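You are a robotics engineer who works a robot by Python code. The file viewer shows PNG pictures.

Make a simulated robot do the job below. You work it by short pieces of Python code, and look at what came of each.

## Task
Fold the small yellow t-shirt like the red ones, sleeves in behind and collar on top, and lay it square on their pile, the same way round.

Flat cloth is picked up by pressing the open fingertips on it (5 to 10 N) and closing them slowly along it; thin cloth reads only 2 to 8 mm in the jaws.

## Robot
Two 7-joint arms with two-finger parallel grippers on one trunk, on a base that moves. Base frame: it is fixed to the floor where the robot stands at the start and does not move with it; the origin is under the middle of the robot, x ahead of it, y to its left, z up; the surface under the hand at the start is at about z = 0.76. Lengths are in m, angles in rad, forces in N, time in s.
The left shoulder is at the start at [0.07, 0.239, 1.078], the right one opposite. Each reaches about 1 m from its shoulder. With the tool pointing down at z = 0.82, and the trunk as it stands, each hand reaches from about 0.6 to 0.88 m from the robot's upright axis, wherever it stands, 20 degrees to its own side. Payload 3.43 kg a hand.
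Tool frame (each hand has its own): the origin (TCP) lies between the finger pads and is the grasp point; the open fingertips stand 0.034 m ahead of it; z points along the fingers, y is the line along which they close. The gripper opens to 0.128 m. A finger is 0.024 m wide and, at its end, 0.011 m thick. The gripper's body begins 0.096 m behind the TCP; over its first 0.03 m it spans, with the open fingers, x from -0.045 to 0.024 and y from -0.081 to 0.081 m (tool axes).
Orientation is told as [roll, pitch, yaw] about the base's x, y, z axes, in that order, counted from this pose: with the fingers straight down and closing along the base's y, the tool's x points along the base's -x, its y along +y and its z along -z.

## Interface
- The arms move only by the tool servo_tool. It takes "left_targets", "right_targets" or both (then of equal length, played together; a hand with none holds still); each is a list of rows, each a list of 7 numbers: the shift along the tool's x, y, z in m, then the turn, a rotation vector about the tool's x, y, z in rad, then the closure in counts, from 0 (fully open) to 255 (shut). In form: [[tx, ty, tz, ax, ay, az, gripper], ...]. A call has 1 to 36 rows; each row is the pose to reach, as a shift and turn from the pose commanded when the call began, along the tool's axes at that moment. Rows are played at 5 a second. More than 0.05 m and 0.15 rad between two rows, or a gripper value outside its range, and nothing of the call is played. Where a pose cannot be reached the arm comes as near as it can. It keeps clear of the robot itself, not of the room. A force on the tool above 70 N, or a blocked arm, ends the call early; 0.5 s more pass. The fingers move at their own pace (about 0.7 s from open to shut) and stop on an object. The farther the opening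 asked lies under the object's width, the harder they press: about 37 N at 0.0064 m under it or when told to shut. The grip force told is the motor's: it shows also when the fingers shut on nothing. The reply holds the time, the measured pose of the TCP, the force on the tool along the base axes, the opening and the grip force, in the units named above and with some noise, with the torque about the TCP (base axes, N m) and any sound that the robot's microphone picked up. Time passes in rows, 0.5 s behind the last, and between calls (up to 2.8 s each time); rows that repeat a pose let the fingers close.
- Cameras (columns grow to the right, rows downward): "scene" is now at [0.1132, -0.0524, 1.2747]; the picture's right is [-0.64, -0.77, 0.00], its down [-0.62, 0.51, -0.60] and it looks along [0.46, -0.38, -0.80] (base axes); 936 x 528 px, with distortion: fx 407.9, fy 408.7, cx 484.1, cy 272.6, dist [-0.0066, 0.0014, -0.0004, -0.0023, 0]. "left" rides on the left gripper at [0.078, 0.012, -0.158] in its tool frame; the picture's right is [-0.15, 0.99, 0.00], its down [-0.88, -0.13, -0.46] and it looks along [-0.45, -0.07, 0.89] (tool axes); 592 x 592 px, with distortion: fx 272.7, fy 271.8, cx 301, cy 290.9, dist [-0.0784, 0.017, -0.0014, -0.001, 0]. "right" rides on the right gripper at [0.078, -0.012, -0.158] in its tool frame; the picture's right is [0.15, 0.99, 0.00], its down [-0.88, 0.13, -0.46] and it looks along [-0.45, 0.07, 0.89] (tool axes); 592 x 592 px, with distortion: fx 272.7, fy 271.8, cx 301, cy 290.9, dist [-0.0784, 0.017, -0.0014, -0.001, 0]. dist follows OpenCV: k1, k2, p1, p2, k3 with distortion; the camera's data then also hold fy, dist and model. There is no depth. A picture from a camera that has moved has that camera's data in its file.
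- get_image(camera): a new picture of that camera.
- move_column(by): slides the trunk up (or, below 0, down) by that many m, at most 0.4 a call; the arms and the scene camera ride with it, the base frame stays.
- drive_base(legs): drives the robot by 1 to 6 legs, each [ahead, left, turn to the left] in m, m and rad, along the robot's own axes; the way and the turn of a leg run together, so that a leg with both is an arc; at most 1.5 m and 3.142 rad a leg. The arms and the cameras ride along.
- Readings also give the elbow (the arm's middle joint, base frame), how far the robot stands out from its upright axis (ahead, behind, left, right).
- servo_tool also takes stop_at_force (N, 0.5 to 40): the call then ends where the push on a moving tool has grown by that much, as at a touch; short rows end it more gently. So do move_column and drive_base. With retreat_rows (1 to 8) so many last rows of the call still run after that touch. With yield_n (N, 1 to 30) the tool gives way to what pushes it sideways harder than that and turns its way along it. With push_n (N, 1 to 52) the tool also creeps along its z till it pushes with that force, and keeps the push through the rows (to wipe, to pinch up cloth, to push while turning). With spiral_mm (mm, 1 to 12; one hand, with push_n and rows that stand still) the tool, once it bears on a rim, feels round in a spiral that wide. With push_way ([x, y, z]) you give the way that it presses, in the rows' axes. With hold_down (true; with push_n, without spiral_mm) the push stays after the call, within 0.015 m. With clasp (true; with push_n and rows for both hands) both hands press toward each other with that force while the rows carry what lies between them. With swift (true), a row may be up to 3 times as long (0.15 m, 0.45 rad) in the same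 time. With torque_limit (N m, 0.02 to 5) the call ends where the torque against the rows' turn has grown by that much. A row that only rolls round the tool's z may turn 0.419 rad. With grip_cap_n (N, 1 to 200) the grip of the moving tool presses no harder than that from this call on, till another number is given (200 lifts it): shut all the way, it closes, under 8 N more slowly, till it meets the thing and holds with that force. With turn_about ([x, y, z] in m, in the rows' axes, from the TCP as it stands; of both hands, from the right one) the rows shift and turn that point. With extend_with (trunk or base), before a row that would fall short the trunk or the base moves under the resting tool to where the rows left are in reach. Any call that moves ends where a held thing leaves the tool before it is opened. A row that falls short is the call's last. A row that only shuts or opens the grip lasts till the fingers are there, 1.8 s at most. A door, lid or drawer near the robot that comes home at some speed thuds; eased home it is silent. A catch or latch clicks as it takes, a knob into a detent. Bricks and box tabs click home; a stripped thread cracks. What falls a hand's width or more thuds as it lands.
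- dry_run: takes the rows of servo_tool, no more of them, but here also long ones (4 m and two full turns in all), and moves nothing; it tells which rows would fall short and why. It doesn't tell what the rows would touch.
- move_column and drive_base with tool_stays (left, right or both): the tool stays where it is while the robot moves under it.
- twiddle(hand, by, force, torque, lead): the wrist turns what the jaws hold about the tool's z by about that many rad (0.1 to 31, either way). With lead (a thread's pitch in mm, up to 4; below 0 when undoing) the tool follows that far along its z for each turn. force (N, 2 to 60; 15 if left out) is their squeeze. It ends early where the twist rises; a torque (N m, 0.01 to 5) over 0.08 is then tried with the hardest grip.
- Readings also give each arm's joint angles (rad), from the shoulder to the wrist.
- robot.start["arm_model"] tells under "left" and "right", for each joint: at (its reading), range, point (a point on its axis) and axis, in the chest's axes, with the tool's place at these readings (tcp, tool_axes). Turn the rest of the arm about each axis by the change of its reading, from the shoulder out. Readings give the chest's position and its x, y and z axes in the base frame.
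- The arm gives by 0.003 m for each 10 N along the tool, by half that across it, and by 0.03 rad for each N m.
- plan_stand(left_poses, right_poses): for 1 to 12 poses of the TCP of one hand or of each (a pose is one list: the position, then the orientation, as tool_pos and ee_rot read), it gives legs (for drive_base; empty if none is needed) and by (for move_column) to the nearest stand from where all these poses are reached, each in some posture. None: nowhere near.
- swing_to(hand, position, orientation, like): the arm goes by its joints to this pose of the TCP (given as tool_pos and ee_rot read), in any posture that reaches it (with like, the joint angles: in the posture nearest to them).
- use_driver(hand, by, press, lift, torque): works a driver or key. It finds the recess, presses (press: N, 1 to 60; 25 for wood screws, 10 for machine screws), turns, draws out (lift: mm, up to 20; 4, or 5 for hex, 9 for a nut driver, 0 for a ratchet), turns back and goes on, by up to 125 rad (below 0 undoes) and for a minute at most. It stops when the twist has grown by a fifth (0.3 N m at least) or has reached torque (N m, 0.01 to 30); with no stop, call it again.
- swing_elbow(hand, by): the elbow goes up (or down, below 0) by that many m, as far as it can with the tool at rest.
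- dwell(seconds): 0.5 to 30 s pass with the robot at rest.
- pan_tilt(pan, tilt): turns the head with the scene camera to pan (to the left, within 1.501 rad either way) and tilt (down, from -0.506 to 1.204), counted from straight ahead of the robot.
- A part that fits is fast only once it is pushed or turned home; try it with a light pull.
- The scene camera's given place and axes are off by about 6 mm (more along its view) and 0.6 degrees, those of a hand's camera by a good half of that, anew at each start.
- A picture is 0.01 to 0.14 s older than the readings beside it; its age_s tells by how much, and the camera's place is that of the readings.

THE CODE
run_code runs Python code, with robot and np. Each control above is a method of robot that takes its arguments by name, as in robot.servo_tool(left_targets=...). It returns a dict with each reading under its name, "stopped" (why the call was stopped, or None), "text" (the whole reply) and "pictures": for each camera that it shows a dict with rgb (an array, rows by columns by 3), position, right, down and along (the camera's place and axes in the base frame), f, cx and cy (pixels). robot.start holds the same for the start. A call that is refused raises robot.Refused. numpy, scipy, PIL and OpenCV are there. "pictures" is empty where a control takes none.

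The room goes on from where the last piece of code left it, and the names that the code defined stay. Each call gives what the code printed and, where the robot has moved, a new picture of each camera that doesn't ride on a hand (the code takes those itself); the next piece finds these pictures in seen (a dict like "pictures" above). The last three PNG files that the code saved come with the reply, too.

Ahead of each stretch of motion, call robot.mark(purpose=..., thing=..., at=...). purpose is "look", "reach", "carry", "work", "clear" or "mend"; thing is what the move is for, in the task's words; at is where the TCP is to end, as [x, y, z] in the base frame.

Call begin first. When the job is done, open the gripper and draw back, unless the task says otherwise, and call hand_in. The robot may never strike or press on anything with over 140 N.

Request:
begin()

```text
The code runs in /workdir/runs/start0.
clock: 0.0
left_tool_pos: [0.5152, -0.0864, 1.031]
left_ee_rot: [0.002, 0.002, 0.0]
left_wrist_force: [0.0, 0.0, 0.0]
left_moment: [0.0, 0.0, 0.0]
left_grip_width: 0.128
left_grasp_force: 0.1
left_joint angles: [1.899, 0.098, -1.468, 1.614, -1.237, 1.684, -1.587]
left_elbow: [0.475, 0.249, 1.22]
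right_tool_pos: [0.3351, -0.4624, 1.0001]
right_ee_rot: [0.002, 0.0, 0.0]
right_wrist_force: [0.0, 0.0, 0.0]
right_moment: [0.0, 0.0, 0.0]
right_grip_width: 0.128
right_grasp_force: 0.1
right_joint angles: [0.38, 1.901, -0.073, 2.311, -1.131, 1.593, -2.473]
right_elbow: [0.05, -0.6461, 1.217]
trunk travel left (down, up): [-0.558, 0.382]
robot x, y, heading: [0.0004, 0.0002, -0.004]
stands out: [0.58, 0.3, 0.31, 0.73]
chest position: [0.0032, -0.0023, 1.0775]
chest axes: [[1.0, 0.0, -0.003], [0.0, 1.0, 0.0021], [0.003, -0.0021, 1.0]]
head pan, tilt: [-0.696, 0.929]
at 0 s; pictures: scene
```

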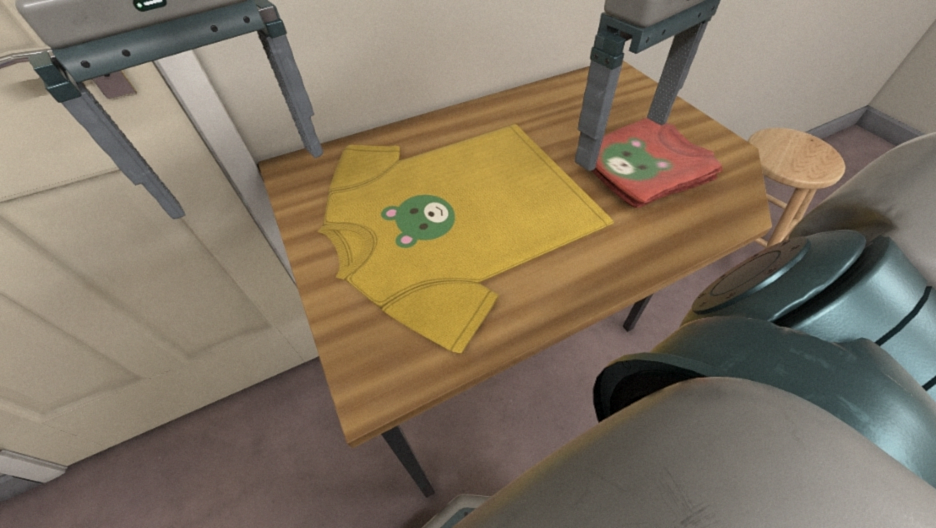

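```python
import numpy as np, cv2
from PIL import Image
print(robot.start.keys())
for k,v in robot.start.items():
    if k not in ('pictures',): print(k, v)
pics={}
for c in ['scene','left','right']:
    r=robot.get_image(camera=c)
    p=r['pictures'][c]; pics[c]=p
    print(c,{k:v for k,v in p.items() if k!='rgb'})
    im=Image.fromarray(p['rgb'])
    im=im.resize((im.width*2,im.height*2),Image.LANCZOS)
    im.save(f'{c}0.png')
```

```text
dict_keys(['stopped', 'text', 'clock', 'left_tool_pos', 'left_ee_rot', 'left_wrist_force', 'left_moment', 'left_grip_width', 'left_grasp_force', 'left_joint angles', 'left_elbow', 'right_tool_pos', 'right_ee_rot', 'right_wrist_force', 'right_moment', 'right_grip_width', 'right_grasp_force', 'right_joint angles', 'right_elbow', 'trunk travel left (down, up)', 'robot x, y, heading', 'stands out', 'chest position', 'chest axes', 'head pan, tilt', 'pictures', 'arm_model'])
stopped None
text clock: 0.0
left_tool_pos: [0.5152, -0.0864, 1.031]
left_ee_rot: [0.002, 0.002, 0.0]
left_wrist_force: [0.0, 0.0, 0.0]
left_moment: [0.0, 0.0, 0.0]
left_grip_width: 0.128
left_grasp_force: 0.1
left_joint angles: [1.899, 0.098, -1.468, 1.614, -1.237, 1.684, -1.587]
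left_elbow: [0.475, 0.249, 1.22]
right_tool_pos: [0.3351, -0.4624, 1.0001]
right_ee_rot: [0.002, 0.0, 0.0]
right_wrist_force: [0.0, 0.0, 0.0]
right_moment: [0.0, 0.0, 0.0]
right_grip_width: 0.128
right_grasp_force: 0.1
right_joint angles: [0.38, 1.901, -0.073, 2.311, -1.131, 1.593, -2.473]
right_elbow: [0.05, -0.6461, 1.217]
trunk travel left (down, up): [-0.558, 0.382]
robot x, y, heading: [0.0004, 0.0002, -0.004]
stands out: [0.58, 0.3, 0.31, 0.73]
chest position: [0.0032, -0.0023, 1.0775]
chest axes: [[1.0, 0.0, -0.003], [0.0, 1.0, 0.0021], [0.003, -0.0021, 1.0]]
head pan, tilt: [-0.696, 0.929]
clock 0.0
left_tool_pos [0.5152, -0.0864, 1.031]
left_ee_rot [0.002, 0.002, 0.0]
left_wrist_force [0.0, 0.0, 0.0]
left_moment [0.0, 0.0, 0.0]
left_grip_width 0.128
left_grasp_force 0.1
left_joint angles [1.899, 0.098, -1.468, 1.614, -1.237, 1.684, -1.587]
left_elbow [0.475, 0.249, 1.22]
right_tool_pos [0.3351, -0.4624, 1.0001]
right_ee_rot [0.002, 0.0, 0.0]
right_wrist_force [0.0, 0.0, 0.0]
right_moment [0.0, 0.0, 0.0]
right_grip_width 0.128
right_grasp_force 0.1
right_joint angles [0.38, 1.901, -0.073, 2.311, -1.131, 1.593, -2.473]
right_elbow [0.05, -0.6461, 1.217]
trunk travel left (down, up) [-0.558, 0.382]
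robot x, y, heading [0.0004, 0.0002, -0.004]
stands out [0.58, 0.3, 0.31, 0.73]
chest position [0.0032, -0.0023, 1.0775]
chest axes [[1.0, 0.0, -0.003], [0.0, 1.0, 0.0021], [0.003, -0.0021, 1.0]]
head pan, tilt [-0.696, 0.929]
arm_model {'left': {'at': [1.89962, 0.09687, -1.46712, 1.61478, -1.23761, 1.68494, -1.5872], 'range': [[-1.15192, 2.96706], [-0.40143, 2.56563], [-2.56563, 2.56563], [0.03491, 2.51327], [-2.86234, 2.86234], [-2.00713, 2.00713], [-3.00197, 3.00197]], 'point': [[0.0668, 0.1656, 0.0002], [0.0668, 0.2417, 0.0], [0.1877, 0.2542, 0.0417], [0.4718, 0.2512, 0.1431], [0.5043, 0.146, 0.1665], [0.5079, -0.0813, 0.1932], [0.5082, -0.0815, 0.1382]], 'axis': [[0.0, -1.0, 0.0021], [-0.3258, 0.002, 0.9454], [-0.941, -0.0975, -0.324], [0.3335, -0.1049, -0.9369], [-0.0158, 0.993, -0.1168], [0.9999, 0.0165, 0.0049], [-0.0049, 0.0029, 1.0]], 'slides': [False, False, False, False, False, False, False], 'tcp': [0.509, -0.082, -0.0428], 'tool_axes': [[-1.0, -0.0002, -0.0049], [-0.0002, 1.0, -0.0029], [0.0049, -0.0029, -1.0]]}, 'right': {'at': [0.38101, 1.90031, -0.07383, 2.31064, -1.13028, 1.59261, -2.47313], 'range': [[-1.15192, 2.96706], [-0.40143, 2.56563], [-2.56563, 2.56563], [0.03491, 2.51327], [-2.86234, 2.86234], [-2.00713, 2.00713], [-3.00197, 3.00197]], 'point': [[0.0668, -0.161, 0.0009], [0.0668, -0.2372, 0.0011], [0.0512, -0.3587, 0.0399], [0.0459, -0.643, 0.1405], [0.1483, -0.5995, 0.1572], [0.3278, -0.4575, 0.1628], [0.3281, -0.4577, 0.1078]], 'axis': [[0.0, -1.0, 0.0021], [-0.9272, -0.0008, -0.3746], [-0.1212, -0.9456, 0.302], [-0.285, 0.3246, 0.9019], [0.784, 0.6203, 0.0245], [-0.6204, 0.7843, -0.0054], [0.0054, -0.0026, -1.0]], 'slides': [False, False, False, False, False, False, False], 'tcp': [0.3291, -0.4581, -0.0732], 'tool_axes': [[-1.0, -0.0008, -0.0054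], [-0.0008, 1.0, -0.0026], [0.0054, -0.0026, -1.0]]}}
scene {'position': array([ 0.1132, -0.0524,  1.2747]), 'right': array([-6.413e-01, -7.673e-01,  3.000e-04]), 'down': array([-0.6162,  0.5147, -0.5962]), 'along': array([ 0.4573, -0.3825, -0.8029]), 'f': 407.9, 'cx': 484.1, 'cy': 272.6, 'fy': 408.7, 'dist': array([-0.0066,  0.0014, -0.0004, -0.0023,  0.    ]), 'model': 'radial', 'age_s': 0.02}
left {'position': array([ 0.4382, -0.0747,  1.1894]), 'right': array([0.1441, 0.9895, 0.0026]), 'down': array([ 0.8805, -0.1295,  0.4559]), 'along': array([ 0.4515, -0.0634, -0.89  ]), 'f': 272.7, 'cx': 301.0, 'cy': 290.9, 'fy': 271.8, 'dist': array([-0.0784,  0.017 , -0.0014, -0.001 ,  0.    ]), 'model': 'radial', 'age_s': 0.026}
right {'position': array([ 0.2562, -0.4742,  1.1583]), 'right': array([-0.1492,  0.9888,  0.0027]), 'down': array([0.8797, 0.1315, 0.457 ]), 'along': array([ 0.4516,  0.0706, -0.8895]), 'f': 272.7, 'cx': 301.0, 'cy': 290.9, 'fy': 271.8, 'dist': array([-0.0784,  0.017 , -0.0014, -0.001 ,  0.    ]), 'model': 'radial', 'age_s': 0.023}
at 0 s; pictures: scene0.png, left0.png, right0.png
```

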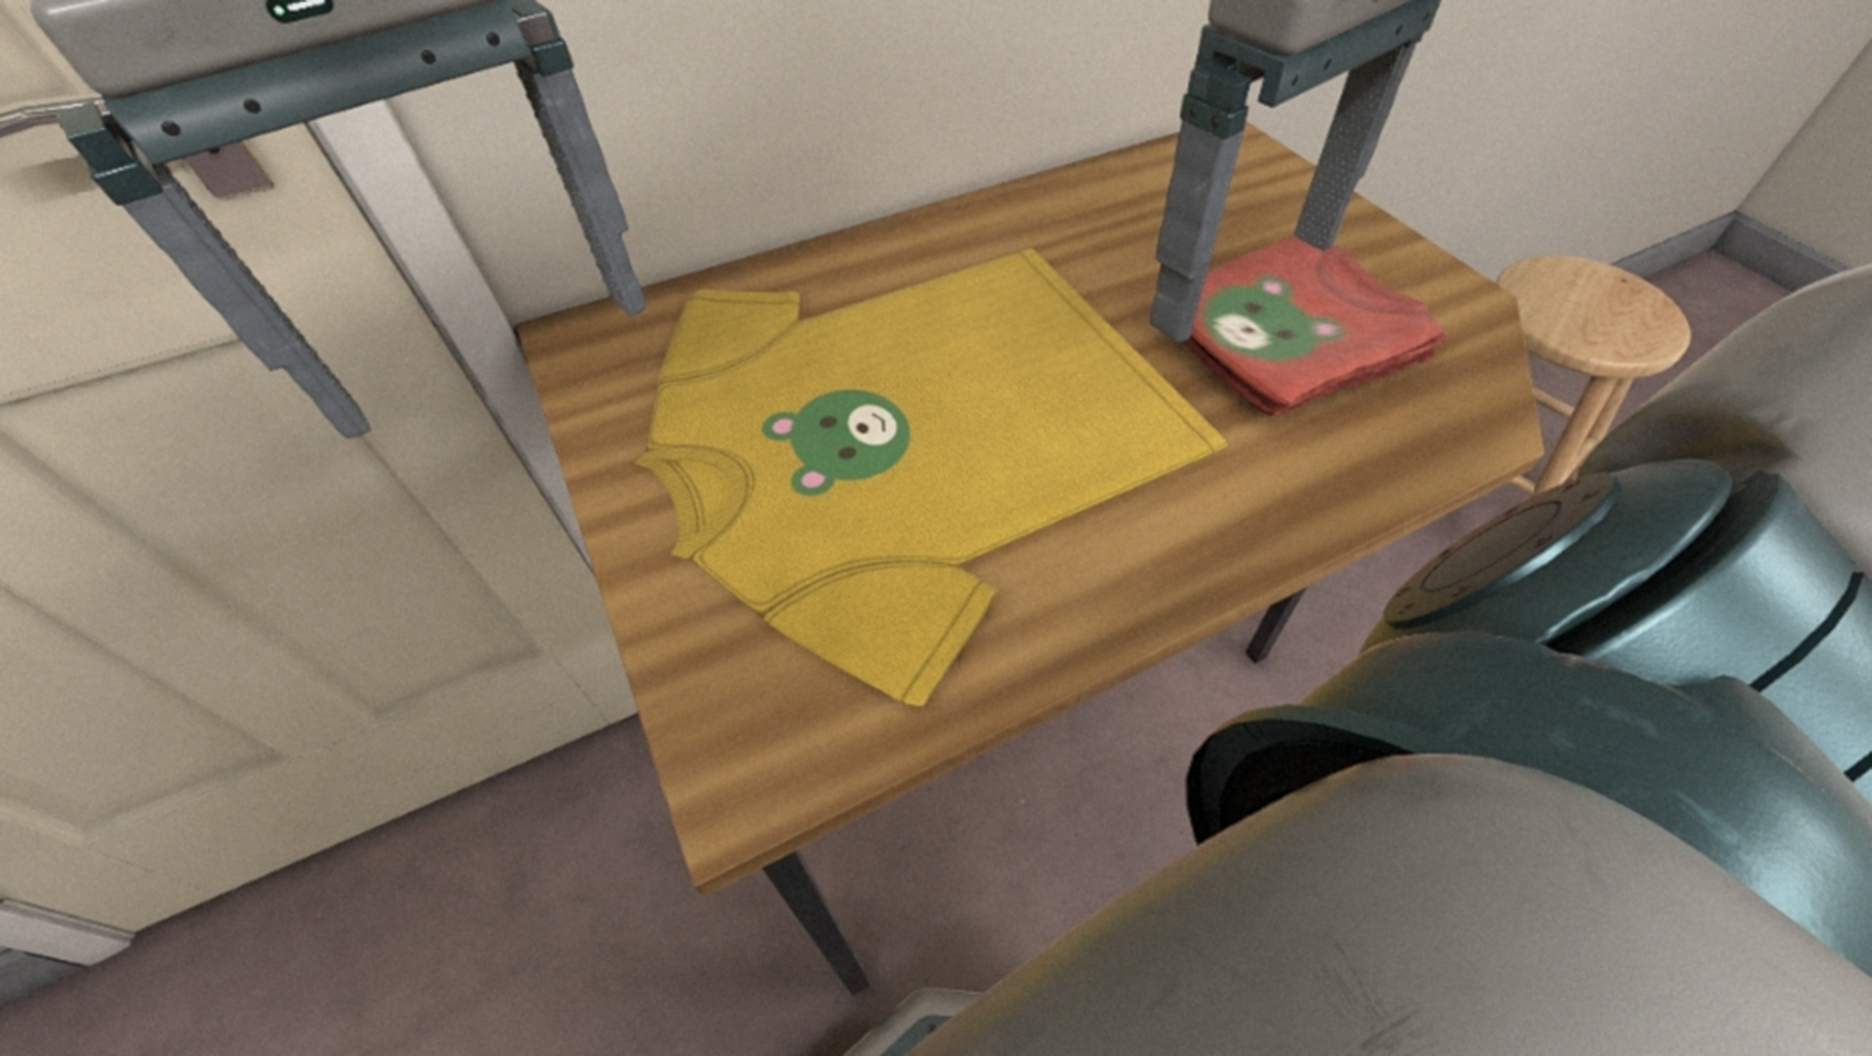

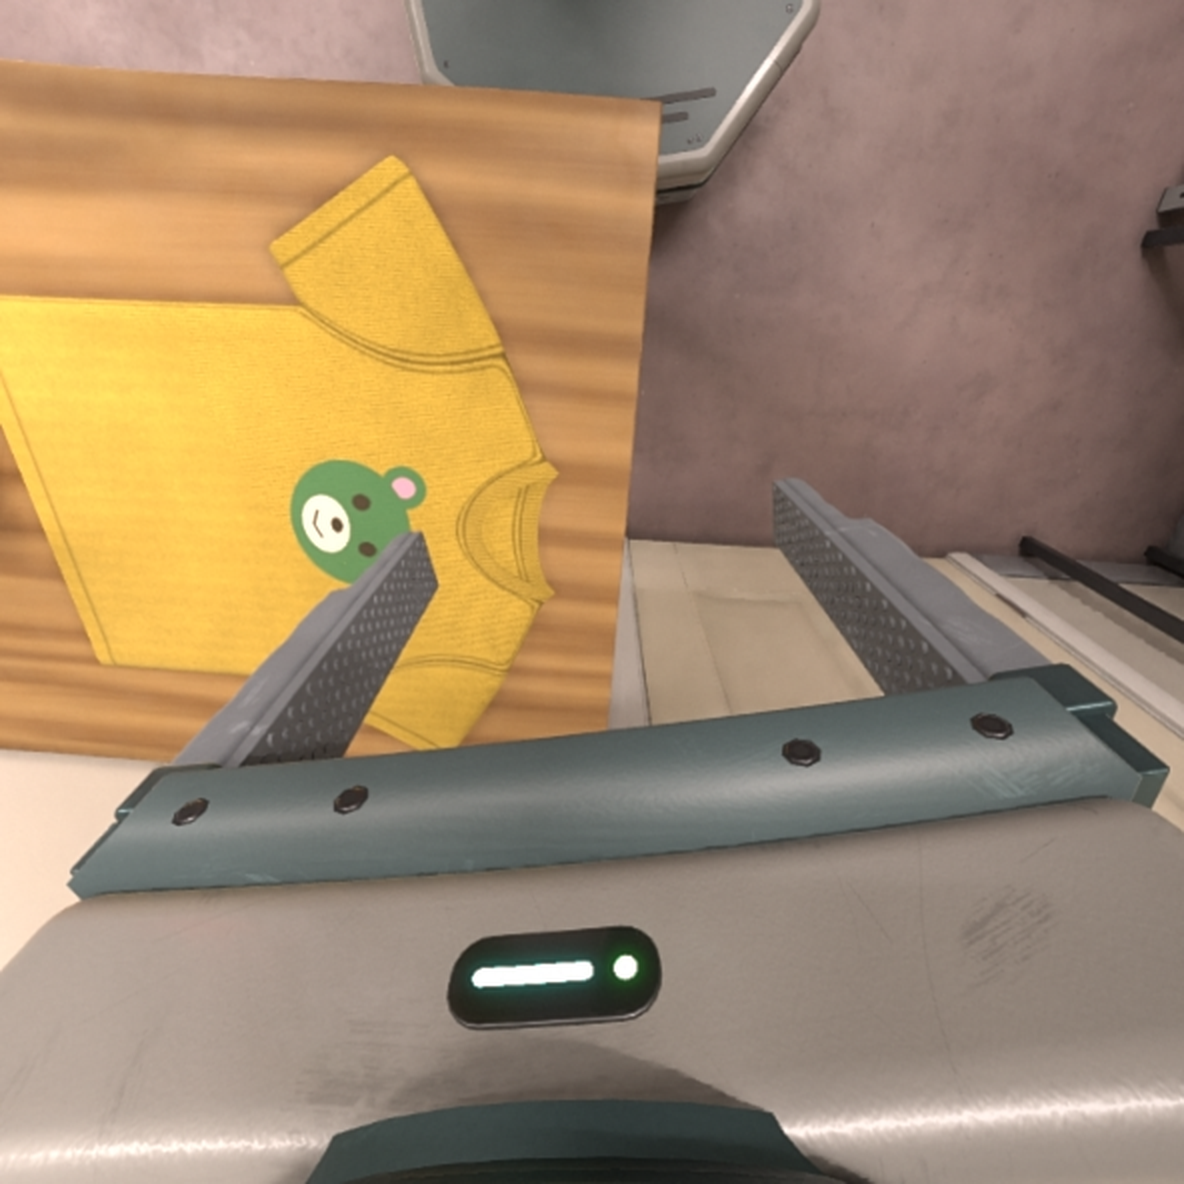

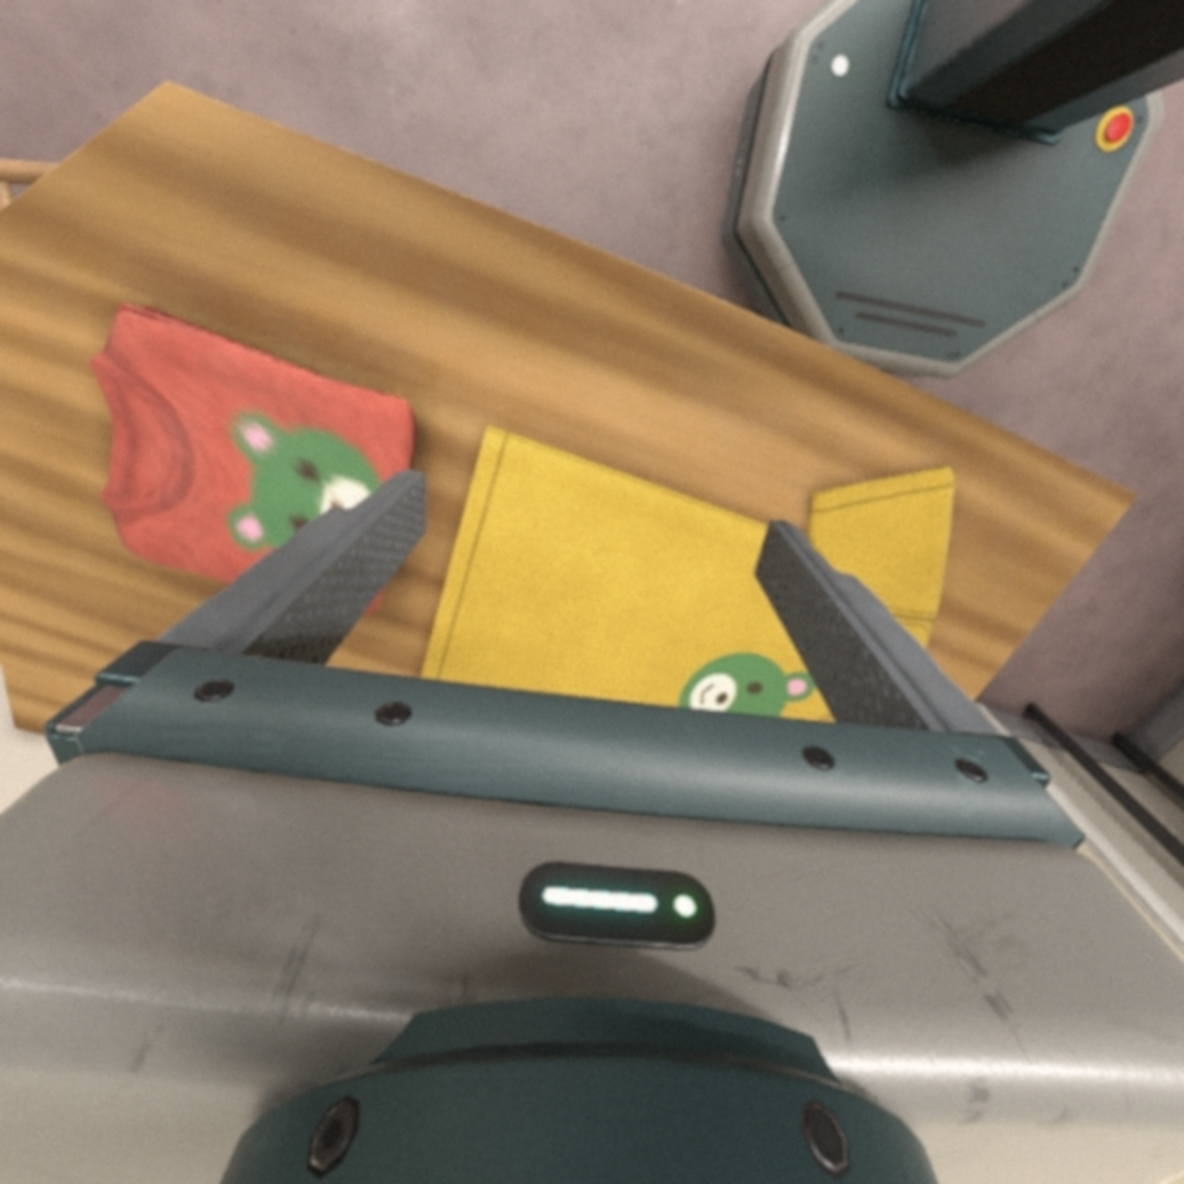

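```python
def K_of(p): return np.array([[p['f'],0,p['cx']],[0,p.get('fy',p['f']),p['cy']],[0,0,1.]])
def R_of(p): return np.array([p['right'],p['down'],p['along']],float)
def proj(p,P):
    P=np.asarray(P,float).reshape(-1,3)
    C=(P-np.array(p['position']))@R_of(p).T
    x=C[:,0]/C[:,2]; y=C[:,1]/C[:,2]
    k1,k2,p1,p2,k3=p['dist']
    r2=x*x+y*y; d=1+k1*r2+k2*r2**2+k3*r2**3
    xd=x*d+2*p1*x*y+p2*(r2+2*x*x); yd=y*d+p1*(r2+2*y*y)+2*p2*x*y
    uv=np.stack([p['f']*xd+p['cx'],p.get('fy',p['f'])*yd+p['cy']],1)
    uv[(C[:,2]<=0.01)|(r2>4)]=-1000
    return uv
def ray(p,u,v):
    n=cv2.undistortPoints(np.array([[[u,v]]],float),K_of(p),np.array(p['dist'],float))[0,0]
    d=R_of(p).T@np.array([n[0],n[1],1.]); return d/np.linalg.norm(d)
def hit(p,u,v,z=0.76):
    d=ray(p,u,v); o=np.array(p['position']); return o+d*(z-o[2])/d[2]
def tri(obs):
    A=np.zeros((3,3)); b=np.zeros(3)
    for p,u,v in obs:
        d=ray(p,u,v); M=np.eye(3)-np.outer(d,d); A+=M; b+=M@np.array(p['position'])
    X=np.linalg.solve(A,b)
    res=[np.linalg.norm(np.cross(X-np.array(p['position']),ray(p,u,v))) for p,u,v in obs]
    return X,np.round(res,4)
def ortho(p,z=0.76,xr=(0.0,0.85),yr=(-1.0,0.05),s=1200,grid=True):
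    # picture: up = +x, left = +y
    H=int((xr[1]-xr[0])*s); W=int((yr[1]-yr[0])*s)
    X=xr[1]-(np.arange(H)+.5)/s; Y=yr[1]-(np.arange(W)+.5)/s
    XX,YY=np.meshgrid(X,Y,indexing='ij')
    uv=proj(p,np.stack([XX.ravel(),YY.ravel(),np.full(XX.size,z)],1)).reshape(H,W,2).astype(np.float32)
    im=cv2.remap(p['rgb'],uv[...,0],uv[...,1],cv2.INTER_CUBIC)
    im=np.ascontiguousarray(im)
    if grid:
        ov=im.copy()
        for x in np.arange(np.ceil(xr[0]*20)/20,xr[1],0.05):
            r=int((xr[1]-x)*s); cv2.line(ov,(0,r),(W,r),(0,0,255),1); cv2.putText(im,f'{x:.2f}',(2,r-2),0,0.45,(255,255,255),1);cv2.putText(ov,f'{x:.2f}',(2,r-2),0,0.45,(255,255,255),1)
        for y in np.arange(np.ceil(yr[0]*20)/20,yr[1],0.05):
            c=int((yr[1]-y)*s); cv2.line(ov,(c,0),(c,H),(0,0,255),1); cv2.putText(im,f'{y:.2f}',(c+2,12),0,0.45,(255,255,255),1);cv2.putText(ov,f'{y:.2f}',(c+2,12),0,0.45,(255,255,255),1)
        im=cv2.addWeighted(im,0.75,ov,0.25,0)
    return im
for c in pics: Image.fromarray(ortho(pics[c])).save(f'o_{c}.png')
# table corners / shirt points for height
S,L,Rr=pics['scene'],pics['left'],pics['right']
print(tri([(S,698/2,890/2),(L,661/2,101/2),(Rr,1135/2,495/2)]))
print(tri([(S,922/2,706/2),(L,394/2,155/2),(Rr,951/2,466/2)]))
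print(tri([(S,996/2,592/2),(L,270/2,247/2),(Rr,813/2,494/2)]))
print(tri([(S,862/2,428/2),(L,337/2,525/2),(Rr,721/2,697/2)]))
print(tri([(S,1227/2,443/2),(Rr,488/2,426/2)]))
print('red',tri([(S,1328/2,329/2),(Rr,257/2,437/2)]),tri([(S,1273/2,288/2),(Rr,249/2,528/2)]))
```

```text
(array([ 0.31834646, -0.01221109,  0.74724559]), array([0.0041, 0.0049, 0.0009]))
(array([ 0.32289328, -0.19068134,  0.7561266 ]), array([0.0041, 0.0048, 0.002 ]))
(array([ 0.36109822, -0.29211547,  0.75743817]), array([0.0049, 0.0051, 0.0012]))
(array([ 0.5665303 , -0.31431149,  0.75883089]), array([0.0051, 0.0067, 0.0032]))
(array([ 0.34668677, -0.54276249,  0.75818165]), array([0.0009, 0.0009]))
red (array([ 0.36565482, -0.6941725 ,  0.79309285]), array([0.001, 0.001])) (array([ 0.43886353, -0.71236443,  0.78760537]), array([0., 0.]))
at 0 s; pictures: o_scene.png, o_left.png, o_right.png
```

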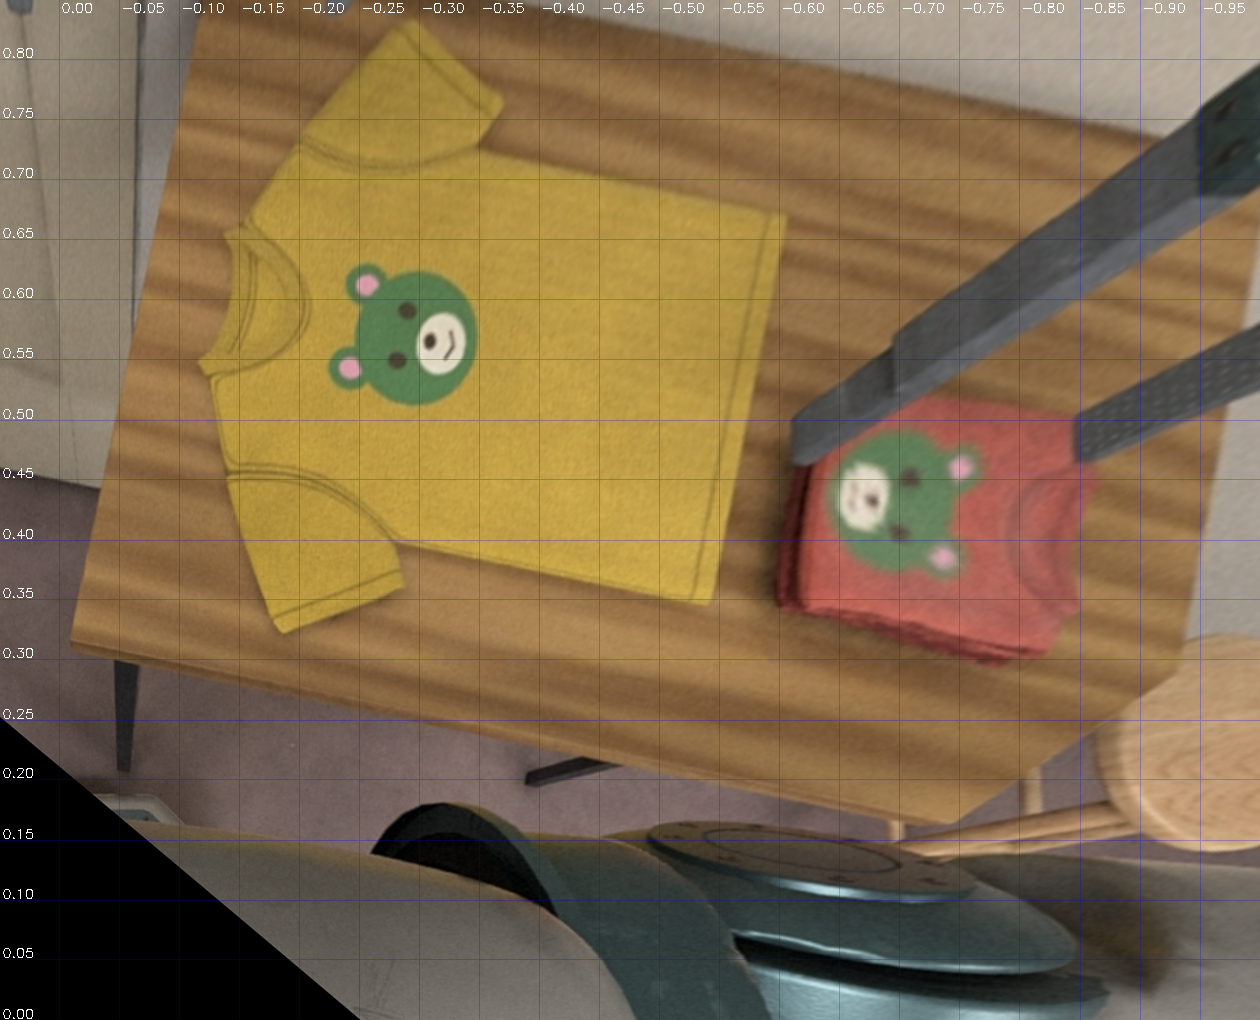

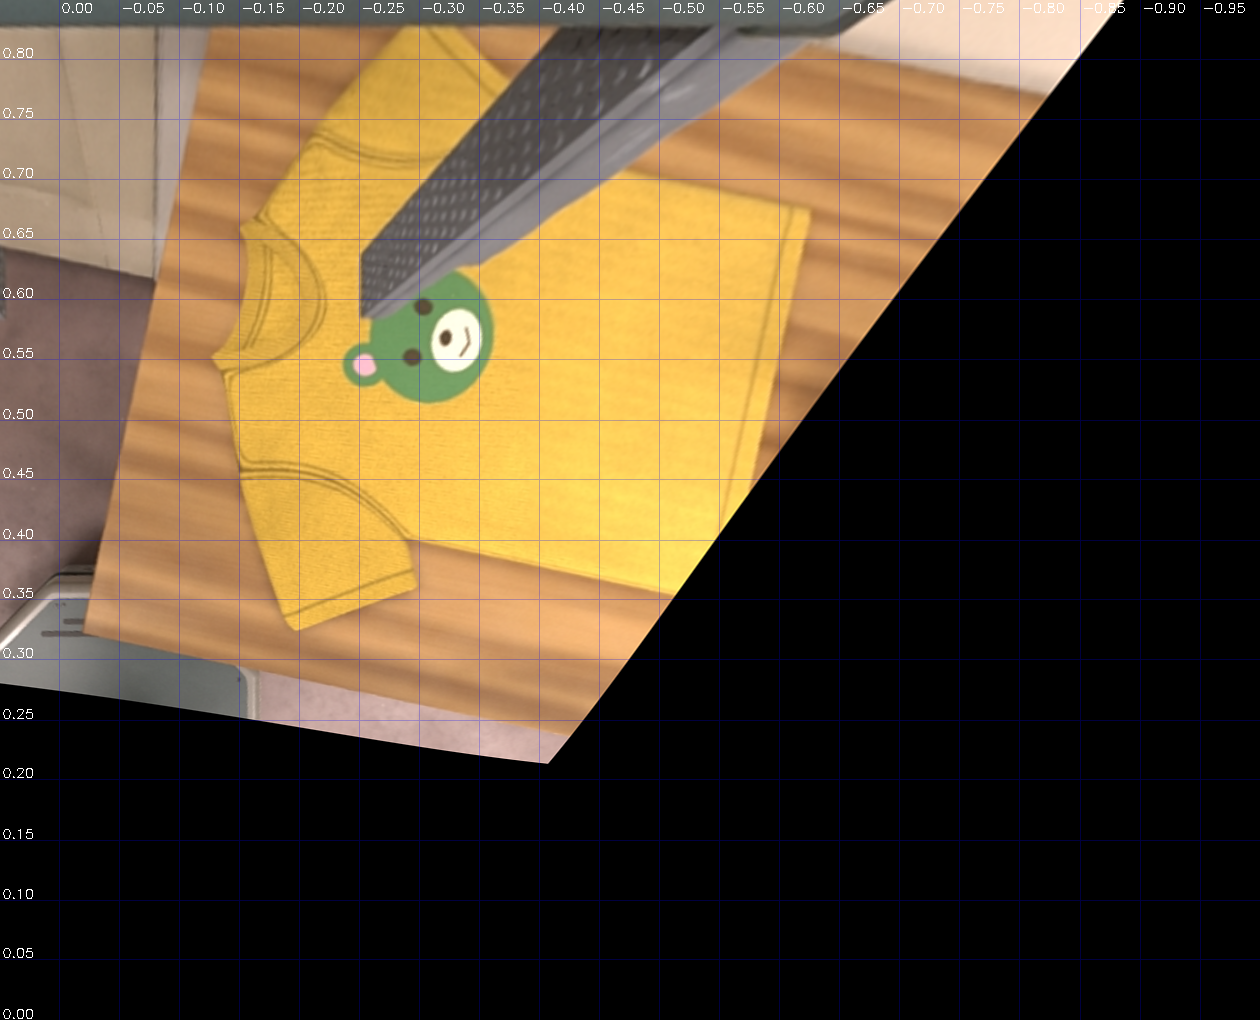

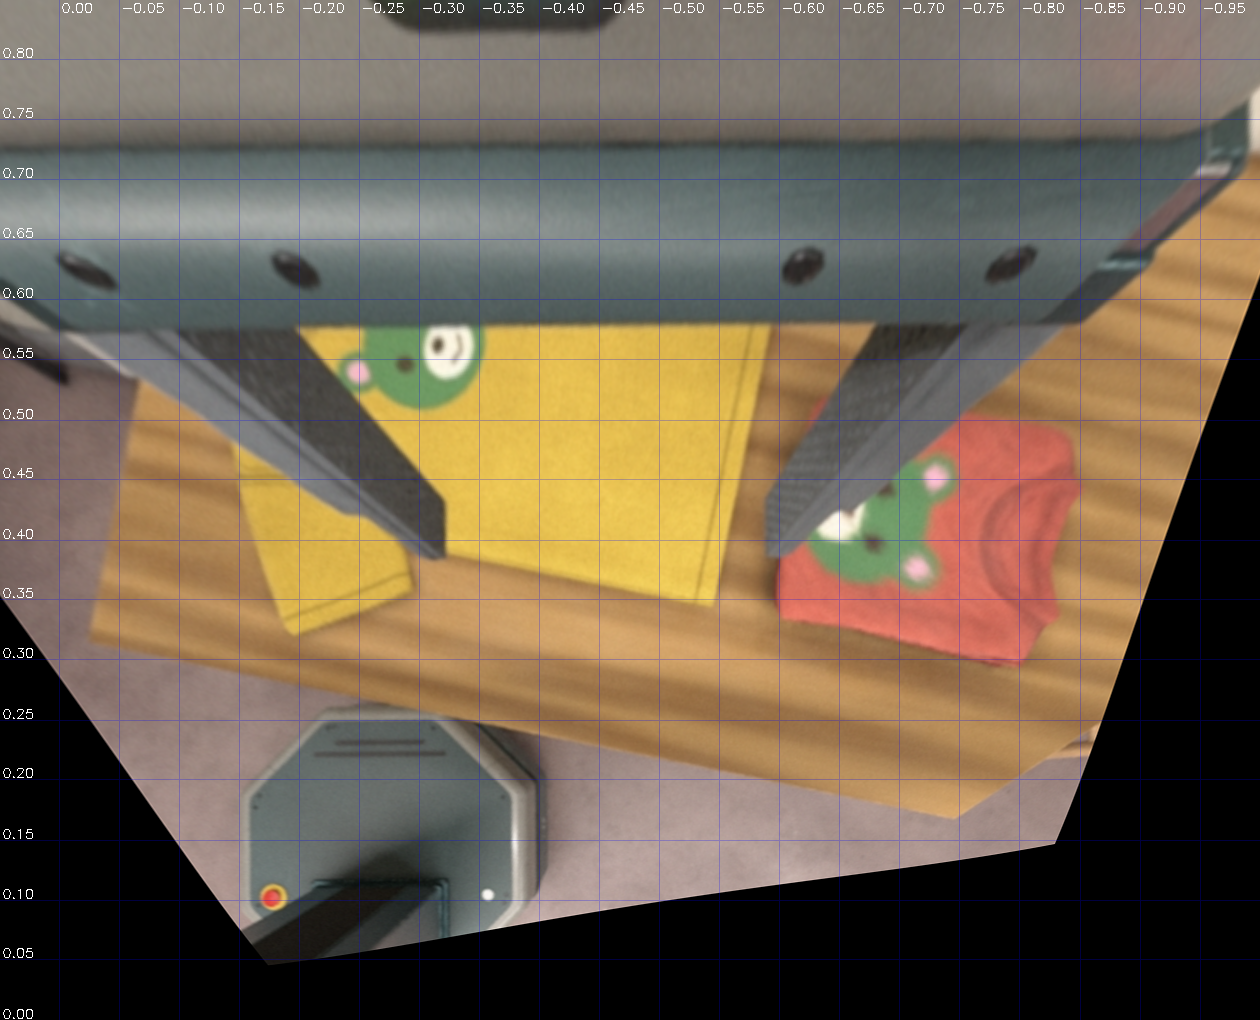

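```python
def crop(p,box,k,name):
    im=Image.fromarray(p['rgb']).crop(box); im=im.resize((im.width*k,im.height*k),Image.BICUBIC); im.save(name)
def avg_image(c,n=6):
    ps=[robot.get_image(camera=c)['pictures'][c] for _ in range(n)]
    p=dict(ps[-1]); p['rgb']=np.mean([q['rgb'].astype(float) for q in ps],0).round().astype(np.uint8); return p
S=avg_image('scene'); Rr=avg_image('right')
crop(S,(570,100,750,220),8,'c1.png')
pts={'hemN':(1227,443),'hemF':(1030,249),'pitN':(962,563),'pitF':(799,320),'shN':(764,616),'shF':(658,385),'neckN':(694,557),'neckF':(649,447),
'colN':(672,553),'colF':(635,461),'slN1':(922,706),'slN2':(996,592),'slF1':(698,289),'slF2':(799,293),'nose':(862,428),'tNL':(698,890),'tFL':(517,326),'tFR':(1249,123),'tR1':(1515,297),'tR2':(1543,459)}
W={k:hit(S,u/2,v/2,0.758) for k,(u,v) in pts.items()}
neck=(W['neckN']+W['neckF'])/2; hem=(W['hemN']+W['hemF'])/2
ea=(hem-neck)[:2]; ea/=np.linalg.norm(ea); eb=np.array([-ea[1],ea[0]])
O=neck[:2].copy(); print(O,ea,eb,np.arctan2(eb[1],eb[0]))
def toT(P): P=np.asarray(P); return np.array([(P[:2]-O)@ea,(P[:2]-O)@eb])
def toW(a,b,z): return np.array([*(O+a*ea+b*eb),z])
for k in W: print(k,np.round(toT(W[k]),3))
print('robot',toT([0,0]))
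def orthoT(p,z=0.76,ar=(-0.12,0.85),br=(-0.33,0.33),s=1500,grid=True):
    H=int((br[1]-br[0])*s); Wd=int((ar[1]-ar[0])*s)
    B=br[1]-(np.arange(H)+.5)/s; A=ar[0]+(np.arange(Wd)+.5)/s
    BB,AA=np.meshgrid(B,A,indexing='ij')
    XY=O+AA.ravel()[:,None]*ea+BB.ravel()[:,None]*eb
    uv=proj(p,np.c_[XY,np.full(len(XY),z)]).reshape(H,Wd,2).astype(np.float32)
    im=np.ascontiguousarray(cv2.remap(p['rgb'],uv[...,0],uv[...,1],cv2.INTER_CUBIC))
    if grid:
        ov=im.copy()
        for b in np.arange(np.ceil(br[0]*20)/20,br[1],0.05):
            r=int((br[1]-b)*s); cv2.line(ov,(0,r),(Wd,r),(0,0,255),1)
            for q in (im,ov): cv2.putText(q,f'{b:.2f}',(2,r-2),0,0.45,(255,255,255),1)
        for a in np.arange(np.ceil(ar[0]*20)/20,ar[1],0.05):
            c=int((a-ar[0])*s); cv2.line(ov,(c,0),(c,H),(0,0,255),1)
            for q in (im,ov): cv2.putText(q,f'{a:.2f}',(c+2,12),0,0.45,(255,255,255),1)
        im=cv2.addWeighted(im,0.75,ov,0.25,0)
    return im
Image.fromarray(orthoT(S,0.758)).save('c2.png')
Image.fromarray(np.hstack([orthoT(q,0.79,(0.45,0.8),(-0.22,0.13),2400) for q in (S,Rr)])).save('c3.png')
```

```text
[ 0.60051017 -0.14088006] [-0.2073114 -0.978275 ] [ 0.978275  -0.2073114] -0.20882585091665995
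hemN [ 0.446 -0.164]
hemF [0.44  0.164]
pitN [ 0.182 -0.169]
pitF [0.176 0.167]
shN [ 0.03  -0.143]
shF [0.028 0.14 ]
neckN [ 0.    -0.066]
neckF [-0.     0.066]
colN [-0.014 -0.054]
colF [-0.015  0.056]
slN1 [ 0.102 -0.263]
slN2 [ 0.192 -0.205]
slF1 [0.102 0.263]
slF2 [0.192 0.208]
nose [0.172 0.001]
tNL [-0.07  -0.308]
tFL [-0.072  0.288]
tFR [0.831 0.271]
tR1 [ 0.839 -0.14 ]
tR2 [ 0.676 -0.307]
robot [-0.01332684 -0.61667013]
at 0 s; pictures: c1.png, c2.png, c3.png
```

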